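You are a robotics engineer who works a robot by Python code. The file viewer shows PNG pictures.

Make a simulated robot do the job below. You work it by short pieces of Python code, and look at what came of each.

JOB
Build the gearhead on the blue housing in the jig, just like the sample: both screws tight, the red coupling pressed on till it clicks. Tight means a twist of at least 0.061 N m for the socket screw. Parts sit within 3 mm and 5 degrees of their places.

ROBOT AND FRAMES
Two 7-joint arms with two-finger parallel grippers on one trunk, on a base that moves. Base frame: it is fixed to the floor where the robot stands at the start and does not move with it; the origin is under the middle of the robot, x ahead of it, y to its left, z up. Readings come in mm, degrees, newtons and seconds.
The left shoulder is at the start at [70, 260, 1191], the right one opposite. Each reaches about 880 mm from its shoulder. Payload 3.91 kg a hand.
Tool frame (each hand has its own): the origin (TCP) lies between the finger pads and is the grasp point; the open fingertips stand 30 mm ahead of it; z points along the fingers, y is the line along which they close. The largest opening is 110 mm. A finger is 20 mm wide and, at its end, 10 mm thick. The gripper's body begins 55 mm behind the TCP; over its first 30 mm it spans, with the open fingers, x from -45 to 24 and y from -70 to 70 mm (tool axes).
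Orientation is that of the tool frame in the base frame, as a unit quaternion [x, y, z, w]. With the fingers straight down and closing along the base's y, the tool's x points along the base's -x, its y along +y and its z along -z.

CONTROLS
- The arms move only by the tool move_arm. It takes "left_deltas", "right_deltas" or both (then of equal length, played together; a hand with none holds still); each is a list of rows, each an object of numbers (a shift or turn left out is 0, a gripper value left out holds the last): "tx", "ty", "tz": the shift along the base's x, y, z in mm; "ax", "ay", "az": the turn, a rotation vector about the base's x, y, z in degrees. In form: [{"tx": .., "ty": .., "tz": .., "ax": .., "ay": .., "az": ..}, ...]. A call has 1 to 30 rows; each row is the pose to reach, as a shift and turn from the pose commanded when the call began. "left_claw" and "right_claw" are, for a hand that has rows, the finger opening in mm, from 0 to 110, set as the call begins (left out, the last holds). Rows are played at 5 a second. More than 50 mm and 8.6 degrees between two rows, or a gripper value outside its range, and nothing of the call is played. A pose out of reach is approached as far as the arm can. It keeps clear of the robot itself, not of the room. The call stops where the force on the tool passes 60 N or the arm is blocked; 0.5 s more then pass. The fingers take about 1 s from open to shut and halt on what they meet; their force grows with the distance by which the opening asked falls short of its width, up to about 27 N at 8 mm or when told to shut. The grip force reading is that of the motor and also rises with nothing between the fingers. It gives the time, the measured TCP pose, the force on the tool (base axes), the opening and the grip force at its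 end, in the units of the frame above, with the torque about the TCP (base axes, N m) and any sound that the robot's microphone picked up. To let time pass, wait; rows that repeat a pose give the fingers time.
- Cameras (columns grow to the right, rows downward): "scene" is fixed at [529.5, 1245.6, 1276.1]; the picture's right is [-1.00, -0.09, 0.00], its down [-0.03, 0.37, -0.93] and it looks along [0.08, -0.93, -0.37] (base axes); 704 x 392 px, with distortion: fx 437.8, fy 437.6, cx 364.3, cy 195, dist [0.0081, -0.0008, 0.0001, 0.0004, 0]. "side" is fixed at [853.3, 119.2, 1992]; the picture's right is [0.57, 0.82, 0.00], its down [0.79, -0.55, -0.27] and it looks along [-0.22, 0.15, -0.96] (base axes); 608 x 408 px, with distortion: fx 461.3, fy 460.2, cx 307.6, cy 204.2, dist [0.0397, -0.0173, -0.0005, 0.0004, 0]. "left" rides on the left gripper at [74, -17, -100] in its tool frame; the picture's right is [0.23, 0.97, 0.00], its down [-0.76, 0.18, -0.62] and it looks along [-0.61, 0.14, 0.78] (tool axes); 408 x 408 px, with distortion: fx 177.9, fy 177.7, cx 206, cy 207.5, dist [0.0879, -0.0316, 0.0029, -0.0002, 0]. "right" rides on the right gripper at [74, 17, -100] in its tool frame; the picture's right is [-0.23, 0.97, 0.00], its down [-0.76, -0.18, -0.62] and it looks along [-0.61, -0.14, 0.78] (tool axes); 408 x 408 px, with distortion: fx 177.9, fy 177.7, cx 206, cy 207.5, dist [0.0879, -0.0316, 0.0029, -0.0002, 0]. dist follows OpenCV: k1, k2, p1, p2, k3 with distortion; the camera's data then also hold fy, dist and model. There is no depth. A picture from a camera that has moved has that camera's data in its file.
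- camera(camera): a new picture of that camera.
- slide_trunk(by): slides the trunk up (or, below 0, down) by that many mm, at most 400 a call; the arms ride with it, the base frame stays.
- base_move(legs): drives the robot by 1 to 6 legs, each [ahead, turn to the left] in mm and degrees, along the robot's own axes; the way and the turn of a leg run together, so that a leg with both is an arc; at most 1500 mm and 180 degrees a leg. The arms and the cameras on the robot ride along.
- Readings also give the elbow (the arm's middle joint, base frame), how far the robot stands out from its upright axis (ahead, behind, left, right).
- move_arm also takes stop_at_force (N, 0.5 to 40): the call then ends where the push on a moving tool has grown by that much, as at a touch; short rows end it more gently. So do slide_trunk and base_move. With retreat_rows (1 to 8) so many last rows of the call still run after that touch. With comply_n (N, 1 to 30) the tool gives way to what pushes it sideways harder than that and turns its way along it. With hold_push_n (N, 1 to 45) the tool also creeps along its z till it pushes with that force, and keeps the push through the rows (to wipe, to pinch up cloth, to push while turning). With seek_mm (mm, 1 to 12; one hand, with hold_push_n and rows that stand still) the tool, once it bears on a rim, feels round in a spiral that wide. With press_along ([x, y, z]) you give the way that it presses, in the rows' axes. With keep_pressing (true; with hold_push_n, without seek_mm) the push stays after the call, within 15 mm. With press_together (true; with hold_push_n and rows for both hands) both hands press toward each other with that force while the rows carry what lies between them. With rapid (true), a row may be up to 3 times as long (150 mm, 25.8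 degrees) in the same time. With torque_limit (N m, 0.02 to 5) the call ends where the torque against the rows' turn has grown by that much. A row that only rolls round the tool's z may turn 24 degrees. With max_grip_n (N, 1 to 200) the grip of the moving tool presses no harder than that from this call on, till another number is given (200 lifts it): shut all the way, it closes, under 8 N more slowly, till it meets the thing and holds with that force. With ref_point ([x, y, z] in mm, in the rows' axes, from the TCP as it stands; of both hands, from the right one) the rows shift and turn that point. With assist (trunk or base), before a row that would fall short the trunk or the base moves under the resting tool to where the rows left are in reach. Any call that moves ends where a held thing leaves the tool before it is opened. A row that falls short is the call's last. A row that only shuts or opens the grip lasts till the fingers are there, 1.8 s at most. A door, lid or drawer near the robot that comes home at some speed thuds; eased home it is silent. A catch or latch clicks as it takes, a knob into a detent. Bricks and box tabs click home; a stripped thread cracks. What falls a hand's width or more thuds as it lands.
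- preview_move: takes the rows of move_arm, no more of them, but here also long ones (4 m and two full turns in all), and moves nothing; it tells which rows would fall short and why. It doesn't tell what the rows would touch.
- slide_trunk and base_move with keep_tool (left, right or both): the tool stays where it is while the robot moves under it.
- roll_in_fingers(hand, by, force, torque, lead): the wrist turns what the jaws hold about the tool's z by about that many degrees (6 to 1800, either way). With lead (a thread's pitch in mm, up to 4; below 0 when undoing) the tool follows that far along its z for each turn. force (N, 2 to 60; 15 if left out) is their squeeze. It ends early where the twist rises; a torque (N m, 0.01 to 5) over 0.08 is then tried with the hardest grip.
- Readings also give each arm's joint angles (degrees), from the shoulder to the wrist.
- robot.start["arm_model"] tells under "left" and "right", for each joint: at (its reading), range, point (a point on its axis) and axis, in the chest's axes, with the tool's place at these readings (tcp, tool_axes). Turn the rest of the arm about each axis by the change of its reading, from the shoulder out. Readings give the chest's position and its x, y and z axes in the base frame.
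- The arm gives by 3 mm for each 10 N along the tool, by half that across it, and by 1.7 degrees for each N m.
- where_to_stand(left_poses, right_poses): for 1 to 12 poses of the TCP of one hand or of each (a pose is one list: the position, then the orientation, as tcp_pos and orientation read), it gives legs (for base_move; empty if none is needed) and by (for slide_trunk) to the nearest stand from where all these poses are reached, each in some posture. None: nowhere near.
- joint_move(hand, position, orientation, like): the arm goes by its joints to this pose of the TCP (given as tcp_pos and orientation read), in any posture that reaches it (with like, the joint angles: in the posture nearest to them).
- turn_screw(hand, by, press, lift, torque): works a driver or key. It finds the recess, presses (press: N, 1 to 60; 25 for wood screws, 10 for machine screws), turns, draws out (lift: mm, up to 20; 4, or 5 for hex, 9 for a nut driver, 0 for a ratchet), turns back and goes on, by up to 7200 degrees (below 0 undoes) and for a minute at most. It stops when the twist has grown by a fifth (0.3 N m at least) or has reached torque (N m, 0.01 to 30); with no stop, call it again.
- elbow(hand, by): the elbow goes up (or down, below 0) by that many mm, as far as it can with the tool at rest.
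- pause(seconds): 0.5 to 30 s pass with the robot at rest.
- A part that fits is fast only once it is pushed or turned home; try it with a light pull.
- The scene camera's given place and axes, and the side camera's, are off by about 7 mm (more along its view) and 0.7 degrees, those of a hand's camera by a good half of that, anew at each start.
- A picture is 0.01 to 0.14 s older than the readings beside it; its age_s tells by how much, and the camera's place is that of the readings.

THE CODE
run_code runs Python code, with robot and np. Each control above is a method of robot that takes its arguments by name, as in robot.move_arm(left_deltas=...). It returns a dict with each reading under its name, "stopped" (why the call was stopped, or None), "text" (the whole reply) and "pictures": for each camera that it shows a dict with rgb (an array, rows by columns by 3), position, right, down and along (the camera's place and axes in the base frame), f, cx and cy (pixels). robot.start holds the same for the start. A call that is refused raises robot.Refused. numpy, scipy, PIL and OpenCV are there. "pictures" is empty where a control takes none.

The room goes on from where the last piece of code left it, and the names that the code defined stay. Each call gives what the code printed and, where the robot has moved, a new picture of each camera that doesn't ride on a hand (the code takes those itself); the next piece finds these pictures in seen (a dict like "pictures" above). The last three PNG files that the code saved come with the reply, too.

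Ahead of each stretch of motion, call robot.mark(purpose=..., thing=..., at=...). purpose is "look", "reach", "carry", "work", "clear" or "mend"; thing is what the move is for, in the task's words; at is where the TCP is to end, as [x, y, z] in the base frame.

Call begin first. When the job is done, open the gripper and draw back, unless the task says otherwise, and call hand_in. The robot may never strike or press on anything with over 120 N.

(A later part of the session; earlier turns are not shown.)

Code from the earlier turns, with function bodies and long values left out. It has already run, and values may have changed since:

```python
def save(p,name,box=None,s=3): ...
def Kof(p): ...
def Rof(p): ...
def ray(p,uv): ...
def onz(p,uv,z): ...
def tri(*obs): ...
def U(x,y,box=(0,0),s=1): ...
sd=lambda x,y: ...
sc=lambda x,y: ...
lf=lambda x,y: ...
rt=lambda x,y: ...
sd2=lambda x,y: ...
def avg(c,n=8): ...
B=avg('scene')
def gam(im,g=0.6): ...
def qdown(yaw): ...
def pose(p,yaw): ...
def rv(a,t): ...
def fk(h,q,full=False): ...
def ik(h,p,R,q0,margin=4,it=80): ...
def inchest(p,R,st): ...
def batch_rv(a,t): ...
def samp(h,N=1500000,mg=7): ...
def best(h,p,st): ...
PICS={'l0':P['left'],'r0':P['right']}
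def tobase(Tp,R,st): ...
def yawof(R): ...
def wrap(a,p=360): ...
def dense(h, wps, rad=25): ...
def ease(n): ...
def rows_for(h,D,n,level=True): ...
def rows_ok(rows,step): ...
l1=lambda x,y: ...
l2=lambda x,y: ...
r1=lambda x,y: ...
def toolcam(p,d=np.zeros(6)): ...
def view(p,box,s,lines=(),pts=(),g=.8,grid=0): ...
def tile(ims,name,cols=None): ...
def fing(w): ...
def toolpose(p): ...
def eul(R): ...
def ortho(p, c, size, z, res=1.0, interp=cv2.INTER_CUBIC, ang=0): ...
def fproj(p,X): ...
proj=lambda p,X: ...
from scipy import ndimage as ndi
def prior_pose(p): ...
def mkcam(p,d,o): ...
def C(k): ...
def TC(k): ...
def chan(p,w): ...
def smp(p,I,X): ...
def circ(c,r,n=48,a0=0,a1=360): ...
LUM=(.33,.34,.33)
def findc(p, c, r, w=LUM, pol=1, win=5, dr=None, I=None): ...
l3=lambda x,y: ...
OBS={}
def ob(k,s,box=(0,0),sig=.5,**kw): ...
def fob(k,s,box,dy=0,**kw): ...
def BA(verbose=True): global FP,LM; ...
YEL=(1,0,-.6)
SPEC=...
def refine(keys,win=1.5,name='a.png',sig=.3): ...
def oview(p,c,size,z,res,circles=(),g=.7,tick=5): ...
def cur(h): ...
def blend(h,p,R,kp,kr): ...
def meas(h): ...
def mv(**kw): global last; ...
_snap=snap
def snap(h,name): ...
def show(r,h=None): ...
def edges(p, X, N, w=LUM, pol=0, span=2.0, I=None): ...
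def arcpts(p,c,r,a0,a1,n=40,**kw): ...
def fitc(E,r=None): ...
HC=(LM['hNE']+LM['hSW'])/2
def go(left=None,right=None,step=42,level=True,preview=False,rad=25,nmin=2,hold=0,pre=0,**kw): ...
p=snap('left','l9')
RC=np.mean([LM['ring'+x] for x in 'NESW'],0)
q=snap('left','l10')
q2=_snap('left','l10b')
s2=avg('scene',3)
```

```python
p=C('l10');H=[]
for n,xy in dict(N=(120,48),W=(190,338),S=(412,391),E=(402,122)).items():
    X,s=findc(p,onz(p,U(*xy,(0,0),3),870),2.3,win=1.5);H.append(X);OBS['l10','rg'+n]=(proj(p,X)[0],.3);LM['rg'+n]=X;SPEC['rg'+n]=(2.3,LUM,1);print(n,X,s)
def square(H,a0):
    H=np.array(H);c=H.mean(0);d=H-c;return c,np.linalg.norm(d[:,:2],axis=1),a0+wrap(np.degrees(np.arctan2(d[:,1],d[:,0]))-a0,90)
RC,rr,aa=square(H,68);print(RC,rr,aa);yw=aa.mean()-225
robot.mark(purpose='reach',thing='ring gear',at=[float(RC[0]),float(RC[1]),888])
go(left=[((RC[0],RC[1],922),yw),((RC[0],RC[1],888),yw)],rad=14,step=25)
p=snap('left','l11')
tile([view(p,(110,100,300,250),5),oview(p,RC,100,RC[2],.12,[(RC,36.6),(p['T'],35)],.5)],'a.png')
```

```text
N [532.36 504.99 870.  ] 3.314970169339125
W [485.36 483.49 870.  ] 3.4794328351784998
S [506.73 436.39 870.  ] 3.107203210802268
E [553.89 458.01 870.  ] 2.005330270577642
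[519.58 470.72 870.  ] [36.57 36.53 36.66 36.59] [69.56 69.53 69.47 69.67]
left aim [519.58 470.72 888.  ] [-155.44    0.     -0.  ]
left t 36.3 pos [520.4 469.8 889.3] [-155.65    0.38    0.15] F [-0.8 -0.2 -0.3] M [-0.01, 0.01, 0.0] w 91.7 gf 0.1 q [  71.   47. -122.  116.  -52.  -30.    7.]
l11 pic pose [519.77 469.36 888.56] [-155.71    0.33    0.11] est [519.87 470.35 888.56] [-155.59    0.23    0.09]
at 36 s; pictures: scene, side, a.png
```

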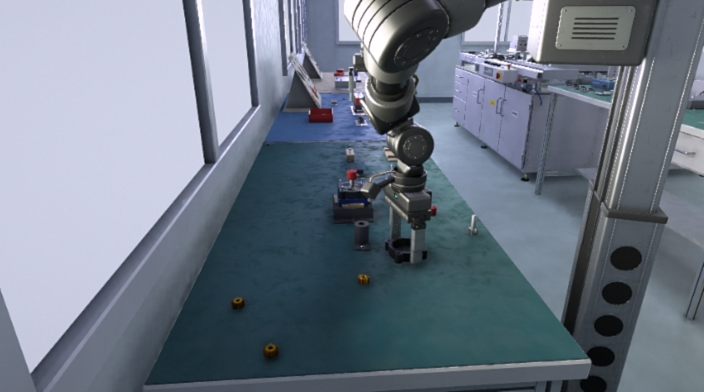

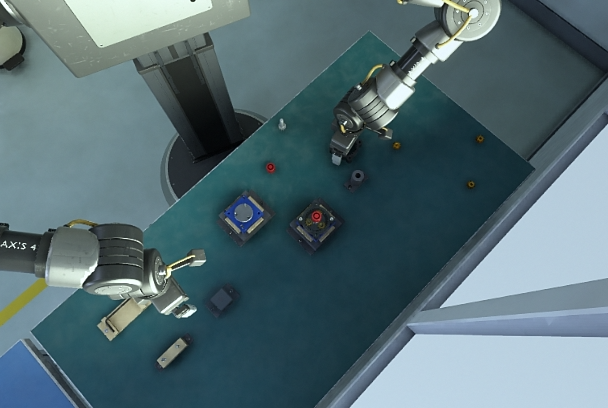

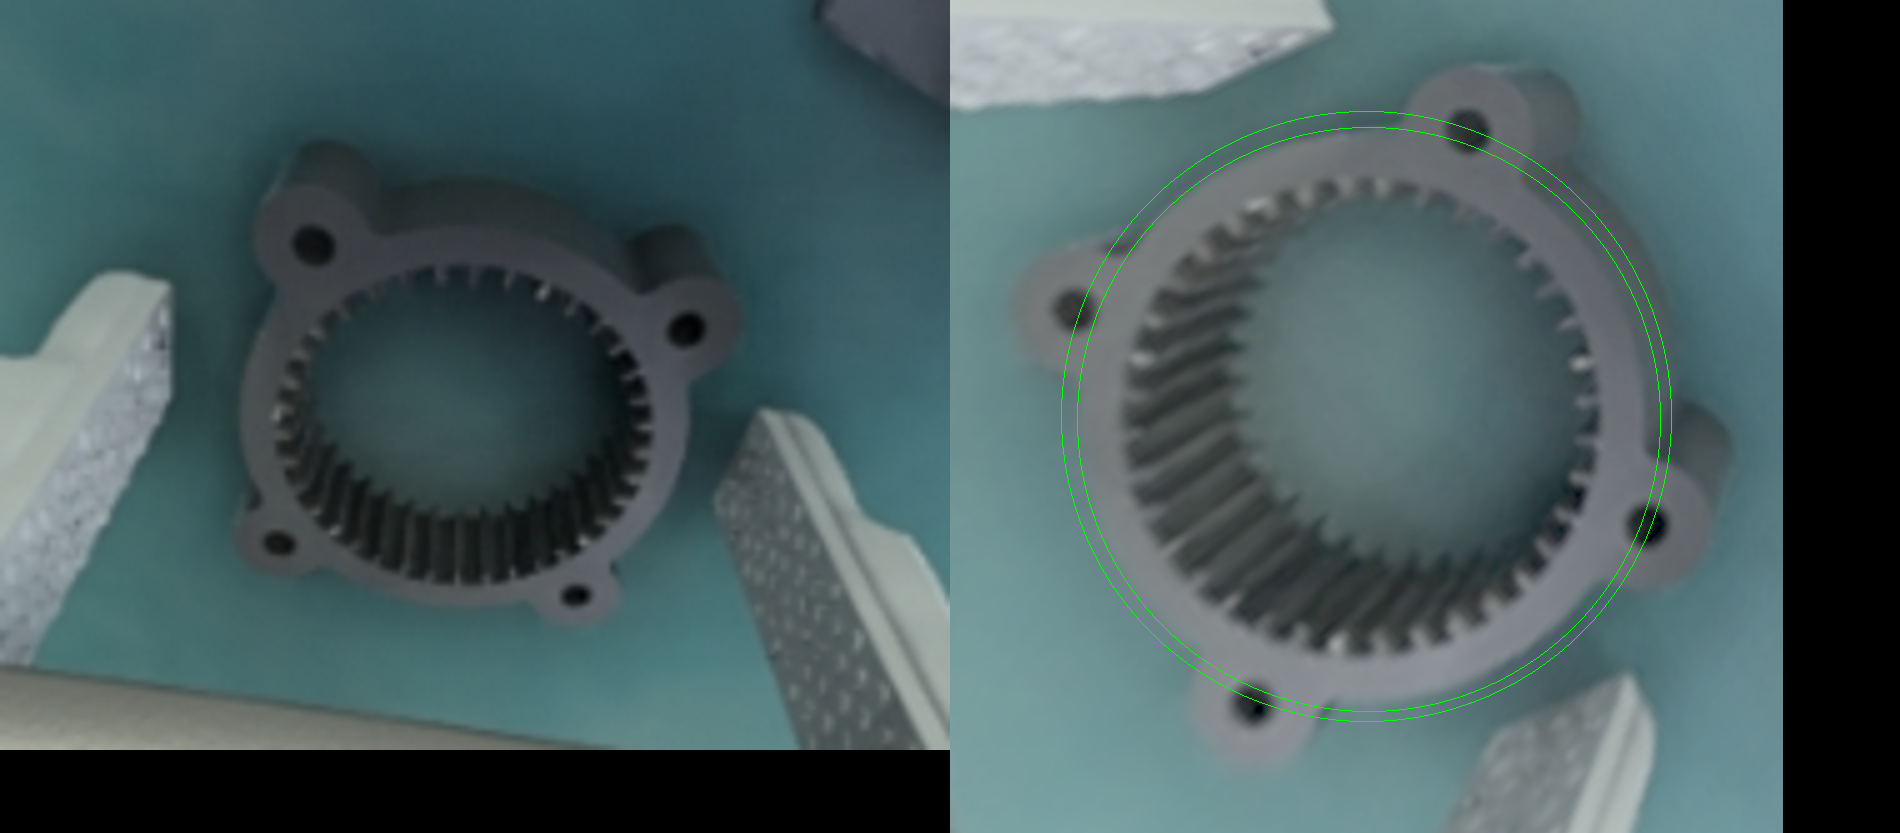

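```python
go(left=[((519.3,470.6,888),-155.5)],left_claw=0,hold=2)
p=snap('left','l12')
SPEC['hNE']=(2.0,(0,0,1),1);SPEC['hSW']=(2.0,(0,0,1),1)
refine([('l11','rg'+n) for n in 'NWSE']+[('l7','hNE'),('l8','hNE'),('l8','hSW'),('l9','hNE'),('l9','hSW'),('l9','coup'),('l9','ringS'),('l10','coup'),('l10','hNE')],name='b.png')
fob('l11',5,(110,100),mn=(172,285),mf=(173,398),pn=(763,408),pf=(712,503))
BA(['l7','l8','l9','l10','l11'])
def ringhand(k,z=18):
    t=TC(k);H=[findc(t,(36.6*np.cos(a),36.6*np.sin(a),z),2.3,win=2)[0] for a in np.radians([45,135,225,315])];return H,square(H,45)
print(ringhand('l12'))
HC=(LM['hNE']+LM['hSW'])/2;d=LM['hNE']-LM['hSW'];print(HC,np.linalg.norm(d),np.degrees(np.arctan2(d[1],d[0])))
def pol(c,r,a,z): return np.array([c[0]+r*np.cos(np.radians(a)),c[1]+r*np.sin(np.radians(a)),z])
def cview(p,X,half,s,**kw):
    u,v=proj(p,X)[0].round().astype(int);return view(p,(u-half,v-half,u+half,v+half),s,**kw)
ims=[]
for k,a in (('l6',326),('l7',326),('l8',326),('l9',326),('l9',146),('l10',326)):
    ims.append(cview(C(k),pol(HC,36.6,a,912),20,12,pts=[pol(HC,36.6,a,z) for z in (898,920,925,930)]))
tile(ims,'a.png',3)
```

```text
left aim [519.3 470.6 888. ] [-155.5    0.    -0. ]
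left t 37.6 pos [520.2 469.4 889.3] [-155.29   -0.3    -0.29] F [0.2 0.1 0.6] M [0.03, 0.08, -0.01] w 68.4 gf 27.0 q [  71.   47. -122.  116.  -52.  -31.    7.]
   >> left_mean force: [0.26, 0.04, 1.39]
   >> right_mean force: [0.26, -0.08, -0.01]
l12 pic pose [519.42 467.76 888.58] [-155.41   -0.25   -0.05] est [519.4  469.94 888.3 ] [-155.43   -0.14   -0.08]
l10 [-0.78 -0.03 -0.1   0.03  0.02 -0.06] {'coup': 0.26, 'hNE': 0.37, 'rgE': 0.0, 'rgN': 0.03, 'rgS': 0.06, 'rgW': 0.04}
l11 [ 0.1  -0.03 -0.07  0.   -0.    0.01] {'rgE': 0.0, 'rgN': 0.04, 'rgS': 0.06, 'rgW': 0.05}
l7 [ 0.14  0.29 -0.04  0.01 -0.01  0.  ] {'hNE': 0.14}
l8 [ 0.21  0.21 -0.12  0.01 -0.01  0.01] {'hNE': 0.09, 'hSW': 0.12}
l9 [ 0.11 -0.21  0.09 -0.   -0.   -0.03] {'coup': 0.08, 'hNE': 0.33, 'hSW': 0.11, 'ringS': 0.03}
fingers [-0.37  0.19 -0.07  0.39 -0.19 -0.43  0.28 -0.16  0.2  -0.36 -0.16 -0.16 -0.45  0.09  0.14 -0.41 -0.14  0.17  0.23 -0.15  0.   -0.14 -0.09  0.1
  0.28 -0.08 -0.18  0.35 -0.3   0.24  0.35  0.2 ]
CAL {'left': array([-1.21,  1.31,  3.01, -0.45,  0.32,  0.22]), 'right': array([-2.72,  0.67,  9.5 , -0.23, -0.03,  0.28])} [ 0.78 -0.27 -0.12] 
sd [0.47 0.29 0.89 0.09 0.08 0.06 0.57 0.32 0.87 0.14 0.1  0.09 0.24 0.71 0.1 ]
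carr [610.08 439.31 902.  ]; coup [458.72 273.9  869.79]; cov [673.87  -7.38 872.56]; hNE [553.56 180.49 897.73]; hSW [512.24 119.94 897.39]; p1 [591.56 583.34 861.91]; p3 [785.05 674.51 863.08]; rgE [553.24 457.62 870.12]; rgN [531.84 504.72 869.9 ]; rgS [506.   436.23 869.97]; rgW [484.77 483.38 869.95]; ringE [548.4  360.85 869.57]; ringN [527.6  408.25 869.5 ]; ringS [500.76 339.96 869.28]; ringW [480.02 387.51 869.29]; stop [649.24 284.1  956.25]
([array([25.14, 25.41, 18.  ]), array([-26.56,  24.87,  18.  ]), array([-26.13, -26.63,  18.  ]), array([ 25.49, -26.16,  18.  ])], (array([-0.52, -0.62, 18.  ]), array([36.55, 36.45, 36.5 , 36.44]), array([45.43, 45.6 , 45.43, 45.53])))
[532.9  150.22 897.56] 73.30837857583663 55.692235219557816
at 38 s; pictures: scene, side, b.png, a.png
```

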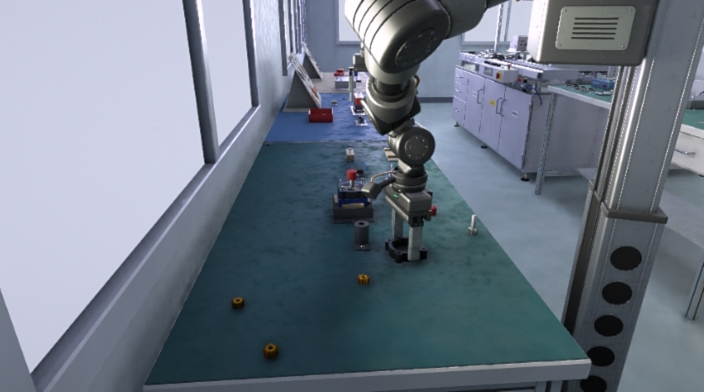

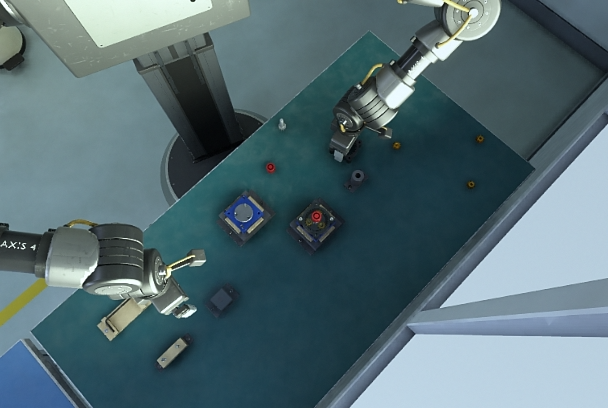

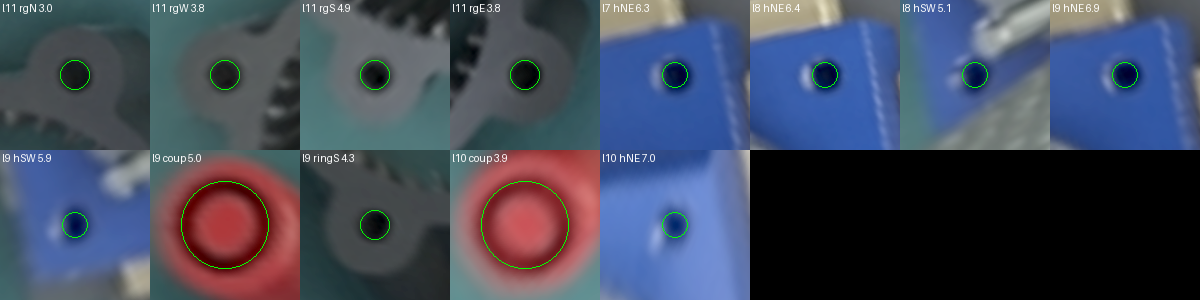

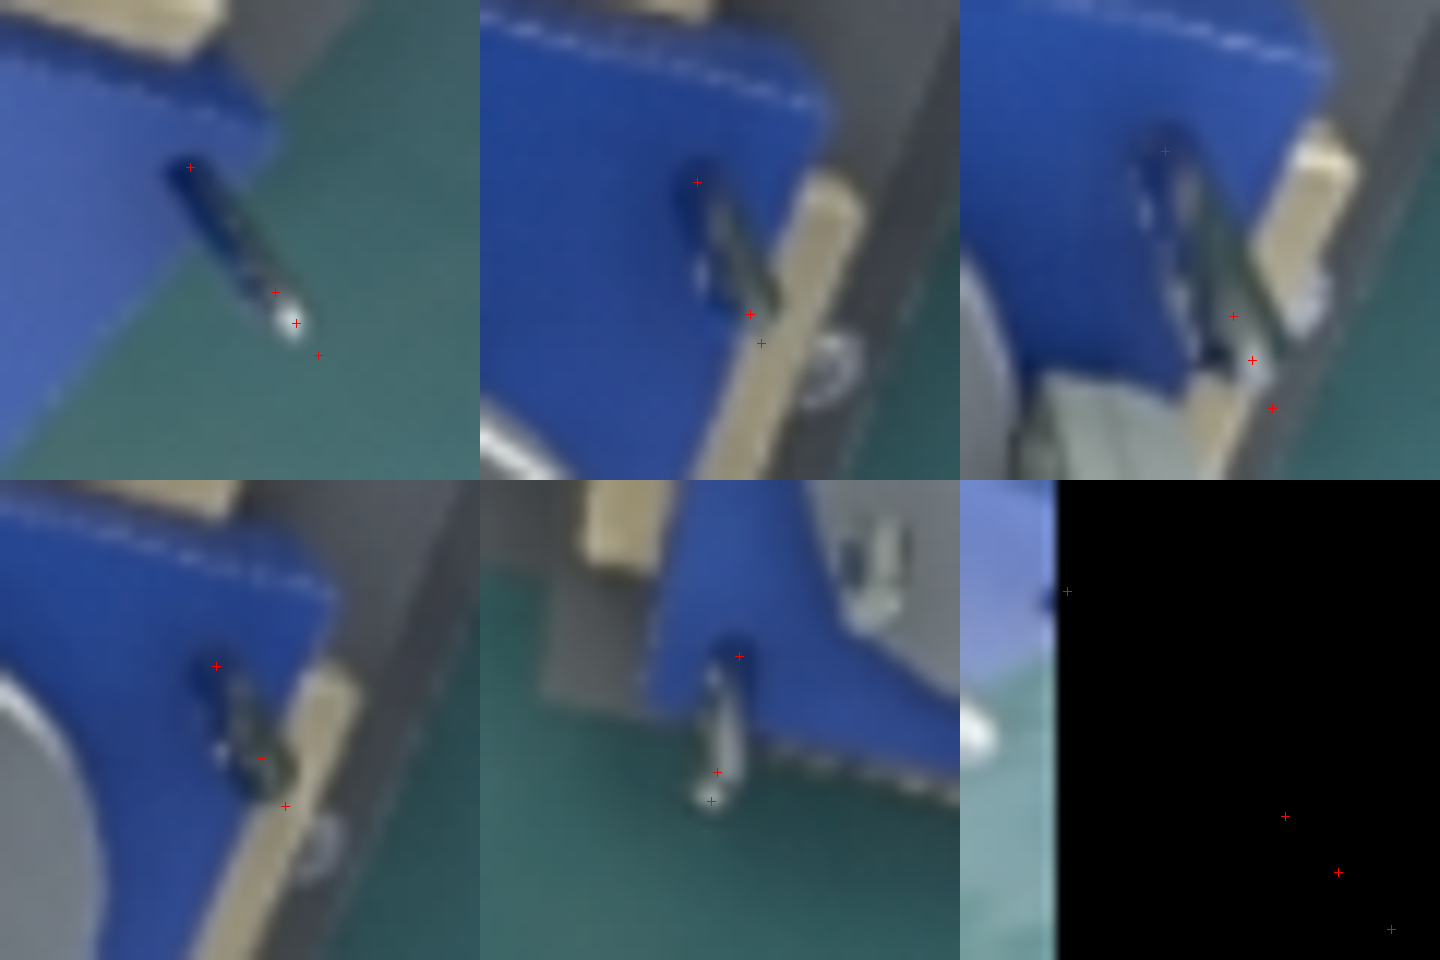

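```python
robot.mark(purpose='carry',thing='ring gear',at=[533.3,149.6,935])
go(left=[((519.4,470,930),-155.5),((522,400,980),-158),((533.3,149.6,980),-168.75),((533.3,149.6,969),-168.75)],rad=30)
p=snap('left','l13');H,sq=ringhand('l13');print(sq)
X,s=findc(p,LM['hNE'],2,(0,0,1),win=2);print(X,s,LM['hNE'])
HC=np.array([532.6,150.1,898.]);HA=55.75
def sqr(h,z): return [pol(HC,h*2**.5,HA+90*i,z) for i in range(5)]
tile([view(p,(120,100,290,250),5.5,[sqr(33.3,898)],pts=[pol(HC,36.6,HA+90*i,z) for i,z in ((0,898),(3,898),(3,925),(1,925))]),view(C('l9'),(160,90,280,200),7.5,[sqr(33.3,898)])],'a.png')
```

```text
left aim [533.3 149.6 969. ] [-168.75    0.     -0.  ]
left t 40.7 pos [534.5 149.9 968.5] [-168.64   -0.26   -0.32] F [-0.6  0.2 -2.1] M [0.0, -0.01, 0.02] w 68.4 gf 26.7 q [  81.   -1. -112.   97.  -69.  -12.   30.]
l13 pic pose [533.31 149.04 967.84] [-168.5    -0.19   -0.32] est [533.66 149.9  968.42] [-168.64   -0.15   -0.21]
(array([-0.51, -0.65, 18.  ]), array([36.57, 36.46, 36.54, 36.47]), array([45.39, 45.56, 45.36, 45.51]))
[553.77 180.9  897.73] 4.726420189213321 [553.56 180.49 897.73]
at 41 s; pictures: scene, side, a.png
```

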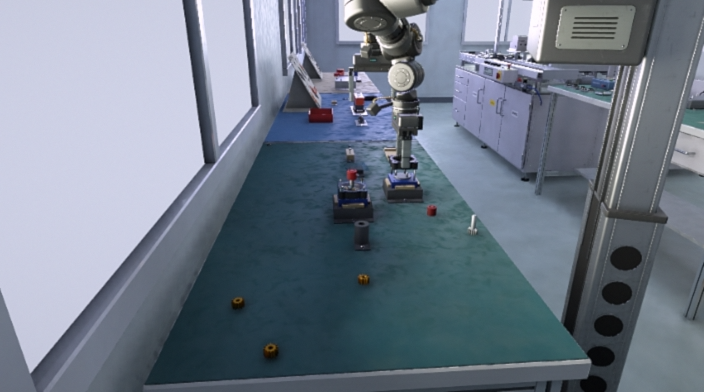

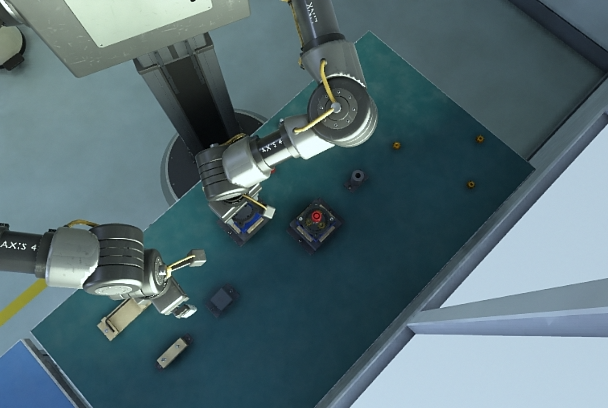

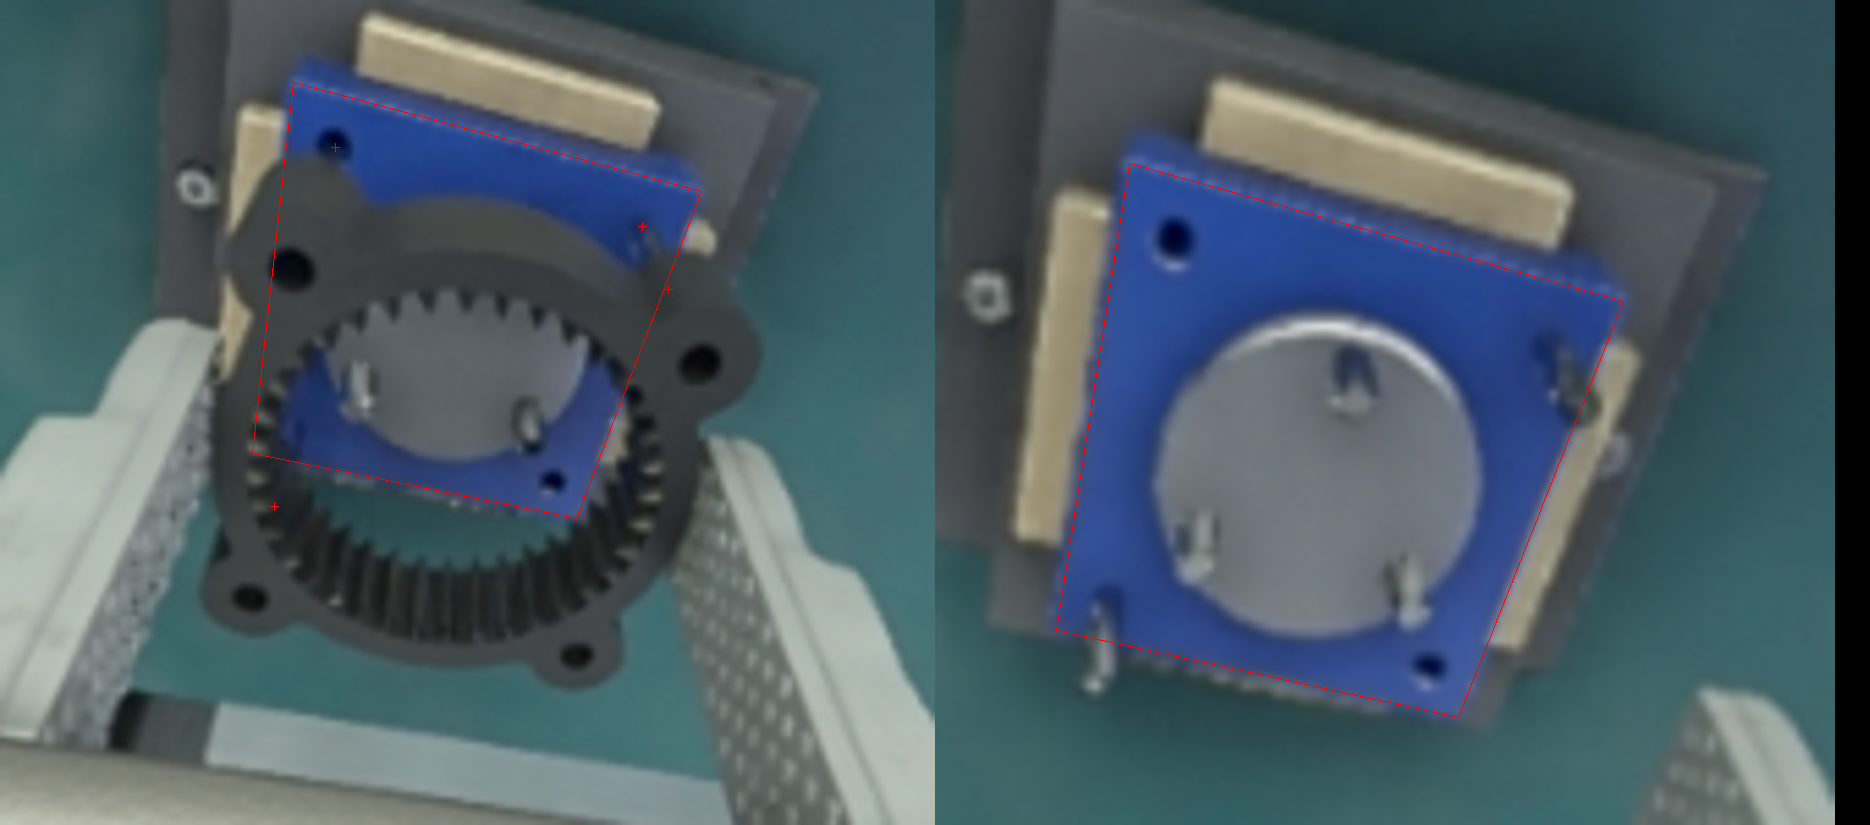

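```python
print(findc(p,LM['hSW'],2,(0,0,1),win=2),LM['hSW'])
go(left=[((533.45,149.9,965),-168.75),((533.45,149.9,933),-168.75)],step=5,rad=2,stop_at_force=6)
p=snap('left','l14');print(ringhand('l14')[1])
tile([view(p,(120,100,290,250),6,[sqr(33.3,898)])],'a.png')
```

```text
(array([511.92, 119.68, 897.39]), np.float64(5.559442570008838)) [512.24 119.94 897.39]
left aim [533.45 149.9  933.  ] [-168.75    0.     -0.  ]
left t 43.4 pos [534.3 148.9 936.2] [-168.64    0.24    0.09] F [-0.9  0.6 -2.8] M [-0.05, -0.06, 0.02] w 68.4 gf 26.9 q [  77.   -2. -114.   92.  -67.  -13.   26.]
   >> stopped in row 11 (left hand): the force on the tool changed by as much as was asked; the commanded pose now lies on the row's line, as far along as the tool got
STOPPED stopped in row 11 (left hand): the force on the tool changed by as much as was asked; the commanded pose now lies on the row's line, as far along as the tool got
l14 pic pose [534.19 147.85 936.99] [-168.7     0.22    0.13] est [534.21 148.95 936.38] [-168.66    0.23    0.1 ]
(array([-0.87, -0.09, 18.  ]), array([34.87, 35.75, 34.54, 37.06]), array([44.25, 45.76, 42.06, 45.17]))
at 43 s; pictures: scene, side, a.png
```

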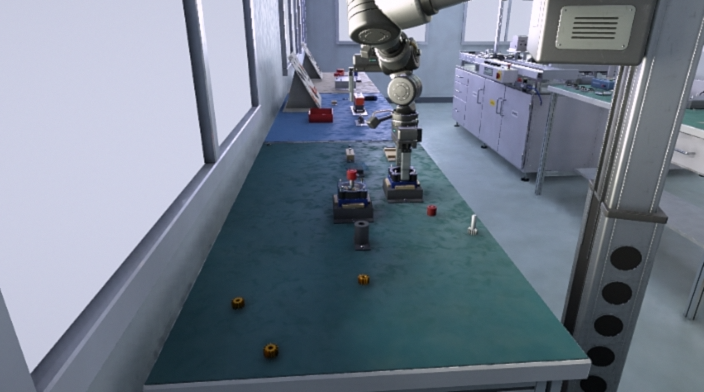

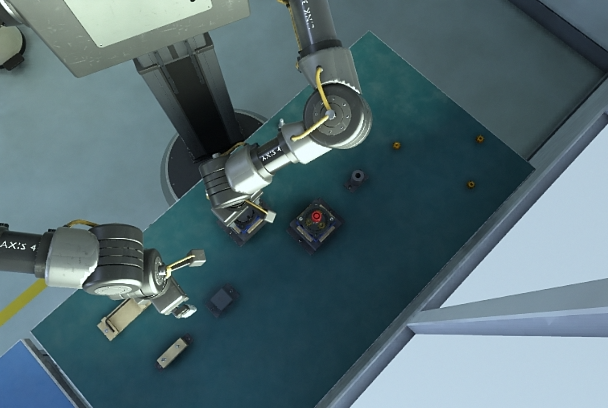

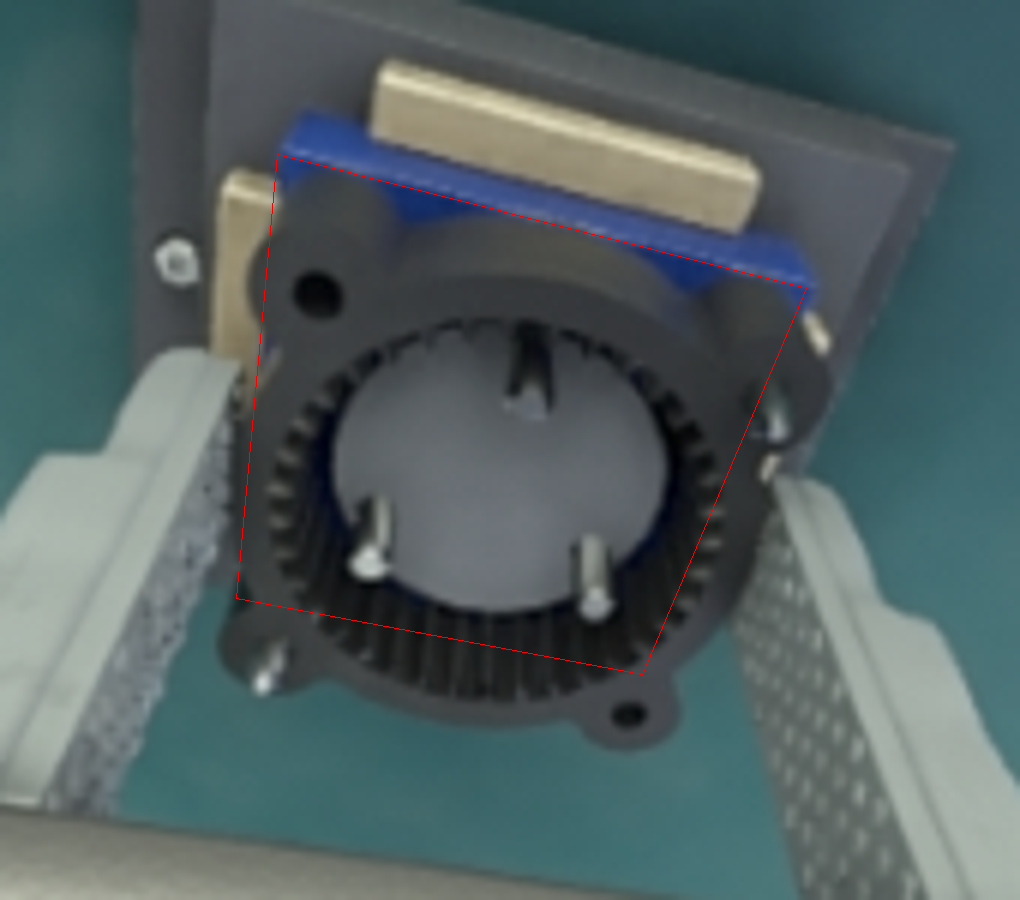

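```python
t=TC('l13');c=np.array([-.51,-.65,18.])
E=arcpts(t,c,34,155,205,30,w=(0,1,0),pol=1,span=1.5);print('outer r',np.median(np.linalg.norm(E-c,axis=1)))
for z in (36,37,38,39):
    cc=np.r_[c[:2],z];E=arcpts(t,cc,34,-25,25,30,w=(0,0,1),pol=1,span=2.5);print(z,np.median(np.linalg.norm(E-cc,axis=1)))
def phase(p,c,r0,r1,N,w=LUM,a0=0,a1=360,I=None):
    I=chan(p,w) if I is None else I;a=np.arange(a0,a1,.5);v=np.mean([smp(p,I,np.array(c)+np.c_[r*np.cos(np.radians(a)),r*np.sin(np.radians(a)),0*a]) for r in np.linspace(r0,r1,4)],0)
    v=v-ndi.uniform_filter1d(v,int(720/N),mode='wrap' if a1-a0==360 else 'reflect');z=(v*np.exp(1j*N*np.radians(a))).mean();return np.degrees(np.angle(z))/N,2*abs(z)
print([(N,np.round(phase(TC('l12'),c,27,28.2,N),2)) for N in (34,35,36,37,38,39)])
print([np.round(phase(TC('l12'),c,27.3,28.2,36,a0=a,a1=a+60),2) for a in range(0,360,60)])
p=C('l14');print('ring centre',p['T']+p['RT']@c)
for n,xy in dict(a=(370,562),b=(597,605),c=(529,403)).items():
    print([(z,(lambda d:(round(np.hypot(*d[:2]),2),round(np.degrees(np.arctan2(d[1],d[0])),1)))(onz(p,U(*xy,(120,100),6),z)-p['T']-p['RT']@c)) for z in (915,916,917)])
tile([cview(C('l3'),LM['p1'],22,14),cview(C('l2'),LM['p1'],14,22),view(C('l9'),(0,160,44,204),14)],'a.png')
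```

```text
outer r 33.8125
36 33.6875
37 33.3125
38 33.125
39 32.8125
[(34, array([-4.99,  2.21])), (35, array([-4.6,  3.3])), (36, array([ 0.39, 12.87])), (37, array([2.64, 2.12])), (38, array([-4.07,  0.88])), (39, array([-4.41,  1.56]))]
[array([ 0.59, 10.53]), array([-0.08, 19.29]), array([ 0.27, 14.52]), array([-0.11, 13.89]), array([ 1.34, 14.5 ]), array([0.41, 7.94])]
ring centre [533.51 149.52 918.38]
[(915, (np.float64(18.19), np.float64(134.9))), (916, (np.float64(17.8), np.float64(133.0))), (917, (np.float64(17.44), np.float64(131.0)))]
[(915, (np.float64(19.26), np.float64(-110.3))), (916, (np.float64(18.67), np.float64(-108.9))), (917, (np.float64(18.09), np.float64(-107.3)))]
[(915, (np.float64(17.24), np.float64(10.9))), (916, (np.float64(17.72), np.float64(11.3))), (917, (np.float64(18.2), np.float64(11.7)))]
at 43 s; pictures: a.png
```

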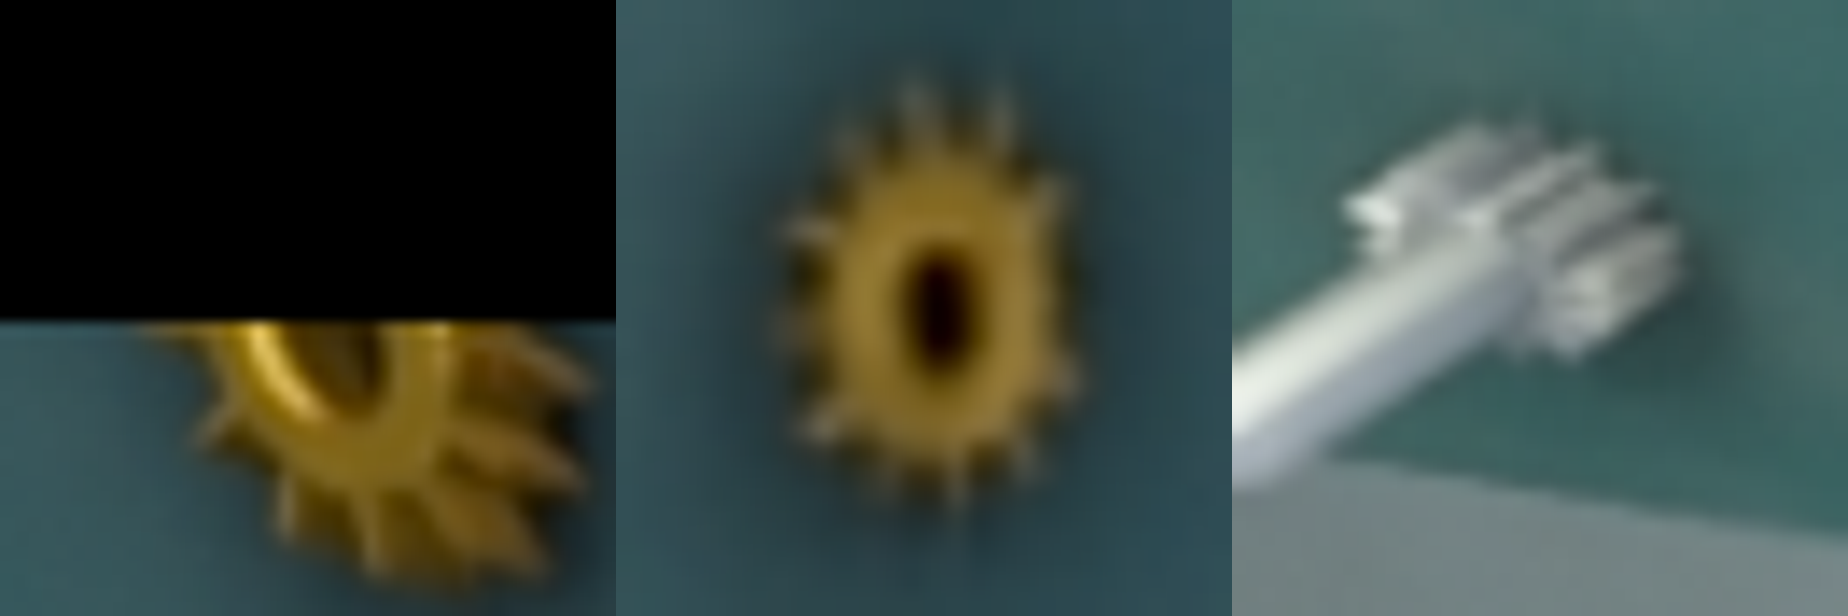

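```python
mv(left_deltas=[{'tz':-1.5},{'tz':-2.8},{'tz':-2.8}])
robot.mark(purpose='clear',thing='ring gear',at=[534,153,975])
go(left=[((534.0,149.2,962),-168.7),((534,153,975),-168)],pre=2,left_claw=80,step=30,rad=8)
p=snap('left','l15')
H=[findc(p,pol(HC,36.55,HA+a,916),2.3,win=2.5)[0] for a in (0,180)];print(square(H,HA))
for n,X in zip(('rNE','rSW'),H): OBS['l15',n]=(proj(p,X)[0],.3);LM[n]=X;SPEC[n]=(2.3,LUM,1)
s3=avg('scene',2)
print([phase(C(k),findc(C(k),LM['p1'],3,YEL)[0],8.3,9.8,12,YEL) for k in ('l1','l2')])
tile([oview(p,HC,100,916,.12,[(HC,36.55)],.55),view(s3,(220,130,500,370),3)],'a.png')
```

```text
left aim [534.21 148.95 933.58] [-168.66    0.23    0.1 ]
left t 44.1 pos [534.2 149.  936.1] [-168.52    0.23   -0.02] F [0.4 0.4 5.2] M [-0.15, -0.02, -0.01] w 68.4 gf 26.9 q [  77.   -2. -114.   92.  -67.  -14.   26.]
left aim [534. 153. 975.] [-168.    0.   -0.]
left t 46.1 pos [534.  152.9 974.3] [-168.07    0.1    -0.13] F [ 0.6  0.2 -0.4] M [0.02, 0.0, -0.03] w 80.3 gf 0.0 q [  81.   -1. -111.   98.  -70.  -12.   31.]
l15 pic pose [533.54 153.38 973.95] [-168.14    0.08   -0.1 ] est [533.8  153.46 974.53] [-168.06    0.04   -0.06]
(array([532.64, 149.82, 916.  ]), array([37.1, 37.1]), array([55.91, 55.91]))
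noise 0.40007959860080394
[(np.float64(-8.329905989717433), np.float64(2.875222475475656)), (np.float64(-10.300693047718477), np.float64(7.234726021892877))]
at 46 s; pictures: scene, side, a.png
```

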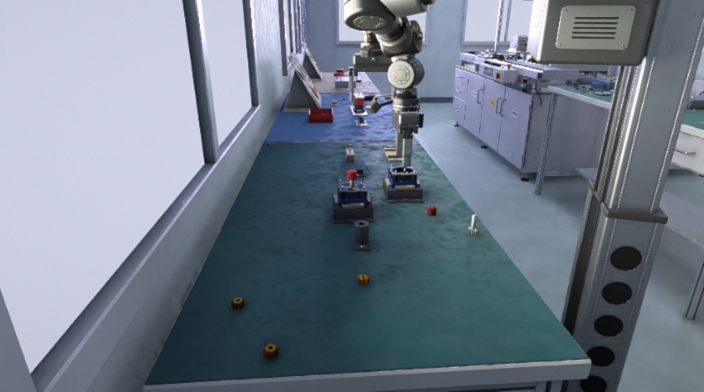

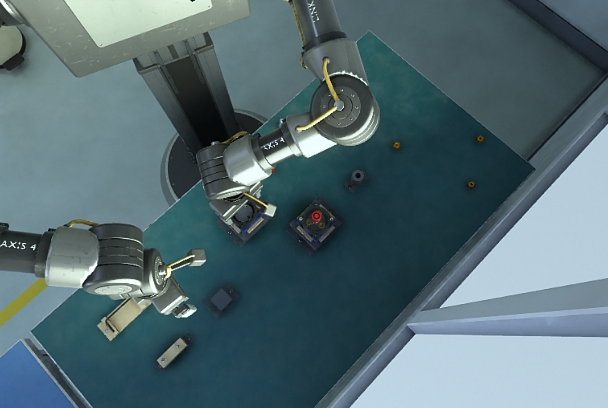

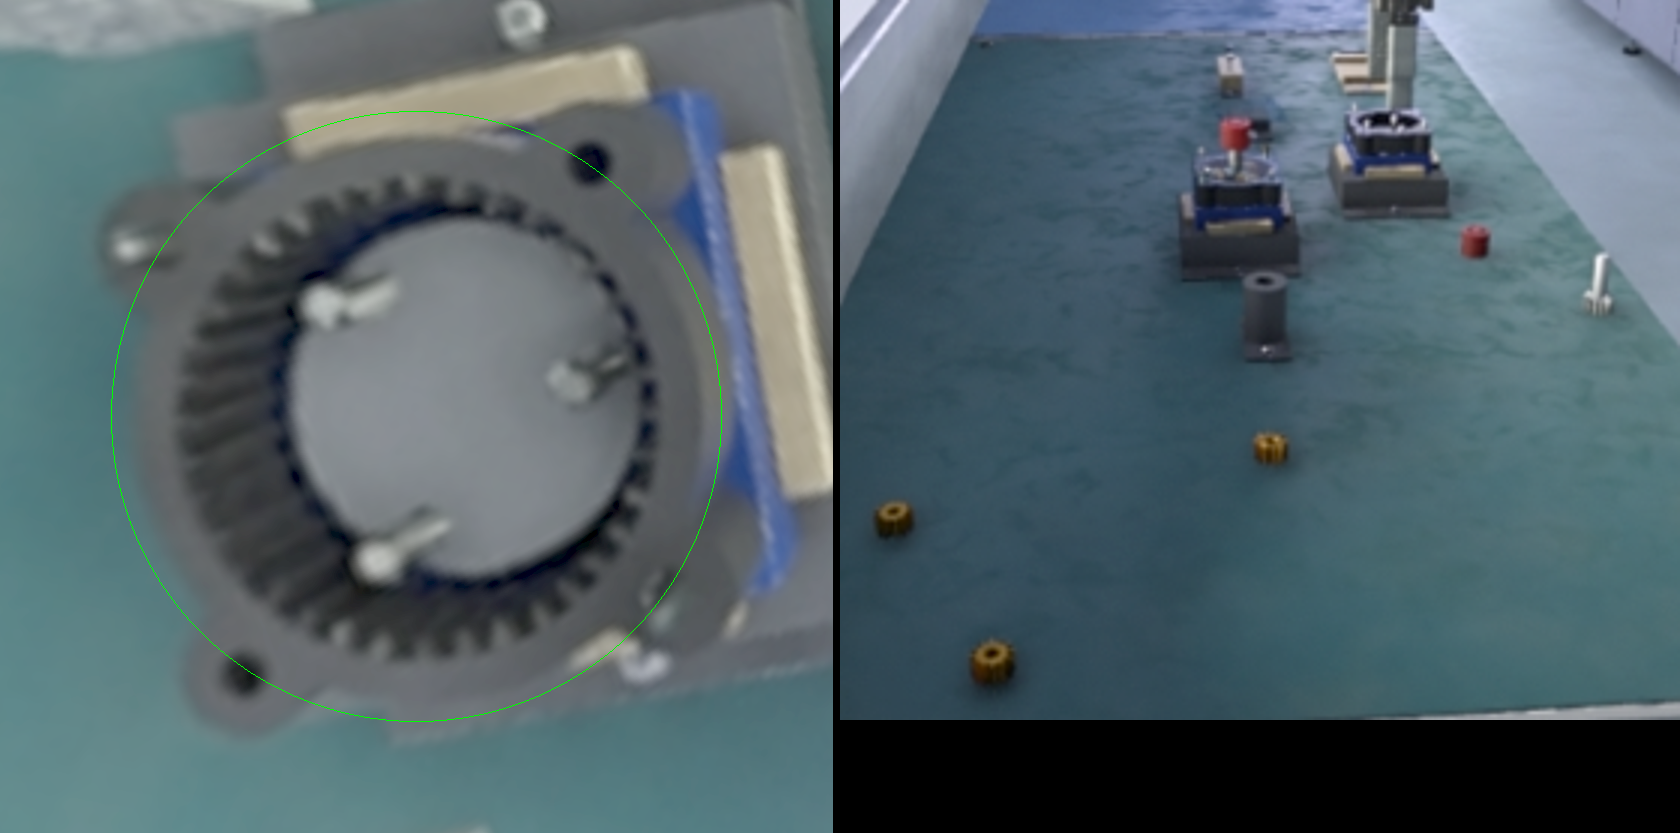

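```python
for n in ('rNE','rSW'): LM[n]=onz(C('l15'),OBS['l15',n][0],918.2)
X=LM['p1']
robot.mark(purpose='reach',thing='planet gear',at=[float(X[0]),float(X[1]),887])
go(left=[((555,330,985),-160),((X[0],X[1],950),-145),((X[0],X[1],905),-145)],left_claw=36,rad=45)
p=snap('left','l16')
def planet(p,X,win=4):
    I=chan(p,YEL);c,s=findc(p,X,3,YEL,1,win,I=I)
    c2,s2=findc(p,c,7,YEL,-1,1.5,I=I)
    return c,c2,round(s,1),round(s2,1),np.round(phase(p,c2,7.8,9.5,12,I=I),2)
print(planet(p,np.r_[X[:2],862]))
tile([view(p,(140,110,280,230),6),oview(p,X,32,862,.045,[(X,3),(X,7),(X,10.5)])],'a.png')
```

```text
left aim [591.56 583.34 905.  ] [-145.    0.   -0.]
left t 49.6 pos [591.2 582.2 903.2] [-145.2     0.22   -0.07] F [0.4 0.2 0. ] M [0.0, 0.01, 0.04] w 36.3 gf 0.1 q [  76.   60. -120.  102.  -49.  -15.   -6.]
l16 pic pose [591.23 582.29 904.91] [-145.35    0.26    0.03] est [591.27 582.99 904.28] [-145.17    0.16   -0.02]
(array([591.62, 584.12, 862.  ]), array([591.56, 583.87, 862.  ]), np.float64(5.7), np.float64(5.0), array([-11.16,  12.7 ]))
at 50 s; pictures: scene, side, a.png
```

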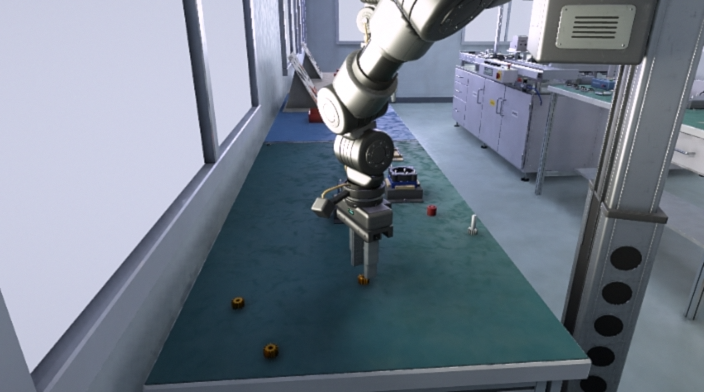

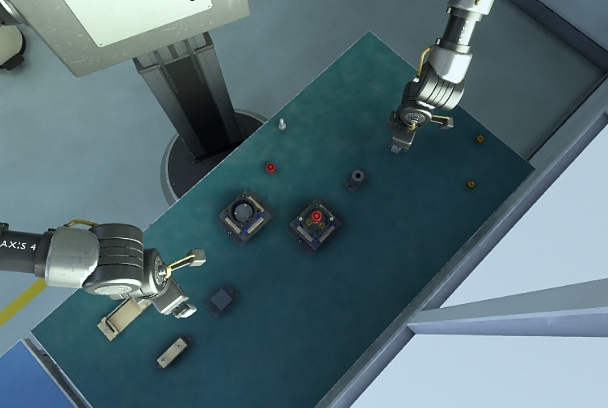

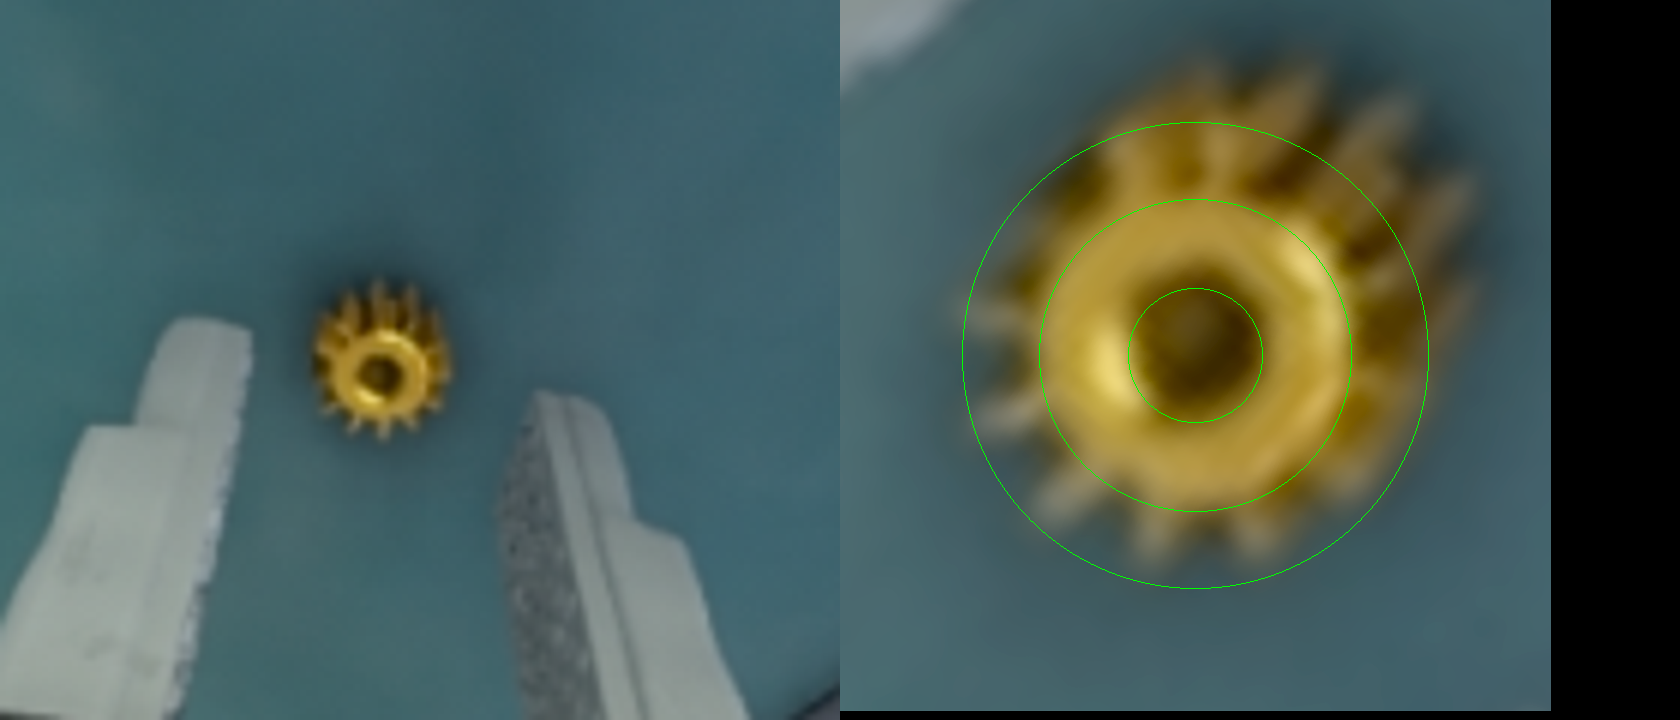

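```python
def tcpfor(X,yaw,off=(0,-.6)): return (np.array(X[:2],float)-qdown(yaw).apply([off[0],off[1],0])[:2])
T_=tcpfor((591.6,583.6),-146)
go(left=[((*T_,887.3),-146)],step=10)
mv(left_deltas=[{'tz':0.}]*2,left_claw=0)
p=snap('left','l17');t=TC('l17');zt=p['T'][2]-862
print(planet(t,np.array([0,-.6,zt])))
tile([view(p,(140,110,280,230),6),oview(t,(0,-.6),32,zt,.045,[((0,-.6),r) for r in (3,7,10.5)])],'a.png')
```

```text
left aim [591.94 583.1  887.3 ] [-146.    0.   -0.]
left t 50.4 pos [592.5 585.  886.7] [-145.81   -0.36   -0.01] F [0.5 0.6 0.2] M [0.0, -0.03, 0.0] w 36.3 gf 0.1 q [  73.   59. -120.  100.  -46.  -16.   -8.]
left aim [592.05 583.48 887.18] [-145.94   -0.11   -0.  ]
left t 51.4 pos [592.2 583.8 886.9] [-145.81   -0.36   -0.01] F [-0.3 -0.1 -0.1] M [-0.01, 0.0, 0.01] w 19.2 gf 26.9 q [  73.   59. -120.  100.  -46.  -16.   -8.]
   >> left_mean force: [-0.06, 0.18, 0.31]
   >> right_mean force: [-0.19, -0.01, -0.13]
l17 pic pose [592.18 584.61 888.49] [-145.91   -0.31    0.04] est [592.05 584.22 887.47] [-145.91   -0.22    0.01]
(array([ 0.26, -0.17, 25.47]), array([ 0.29, -0.45, 25.47]), np.float64(4.9), np.float64(4.7), array([-13.59,  12.79]))
at 51 s; pictures: scene, side, a.png
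```

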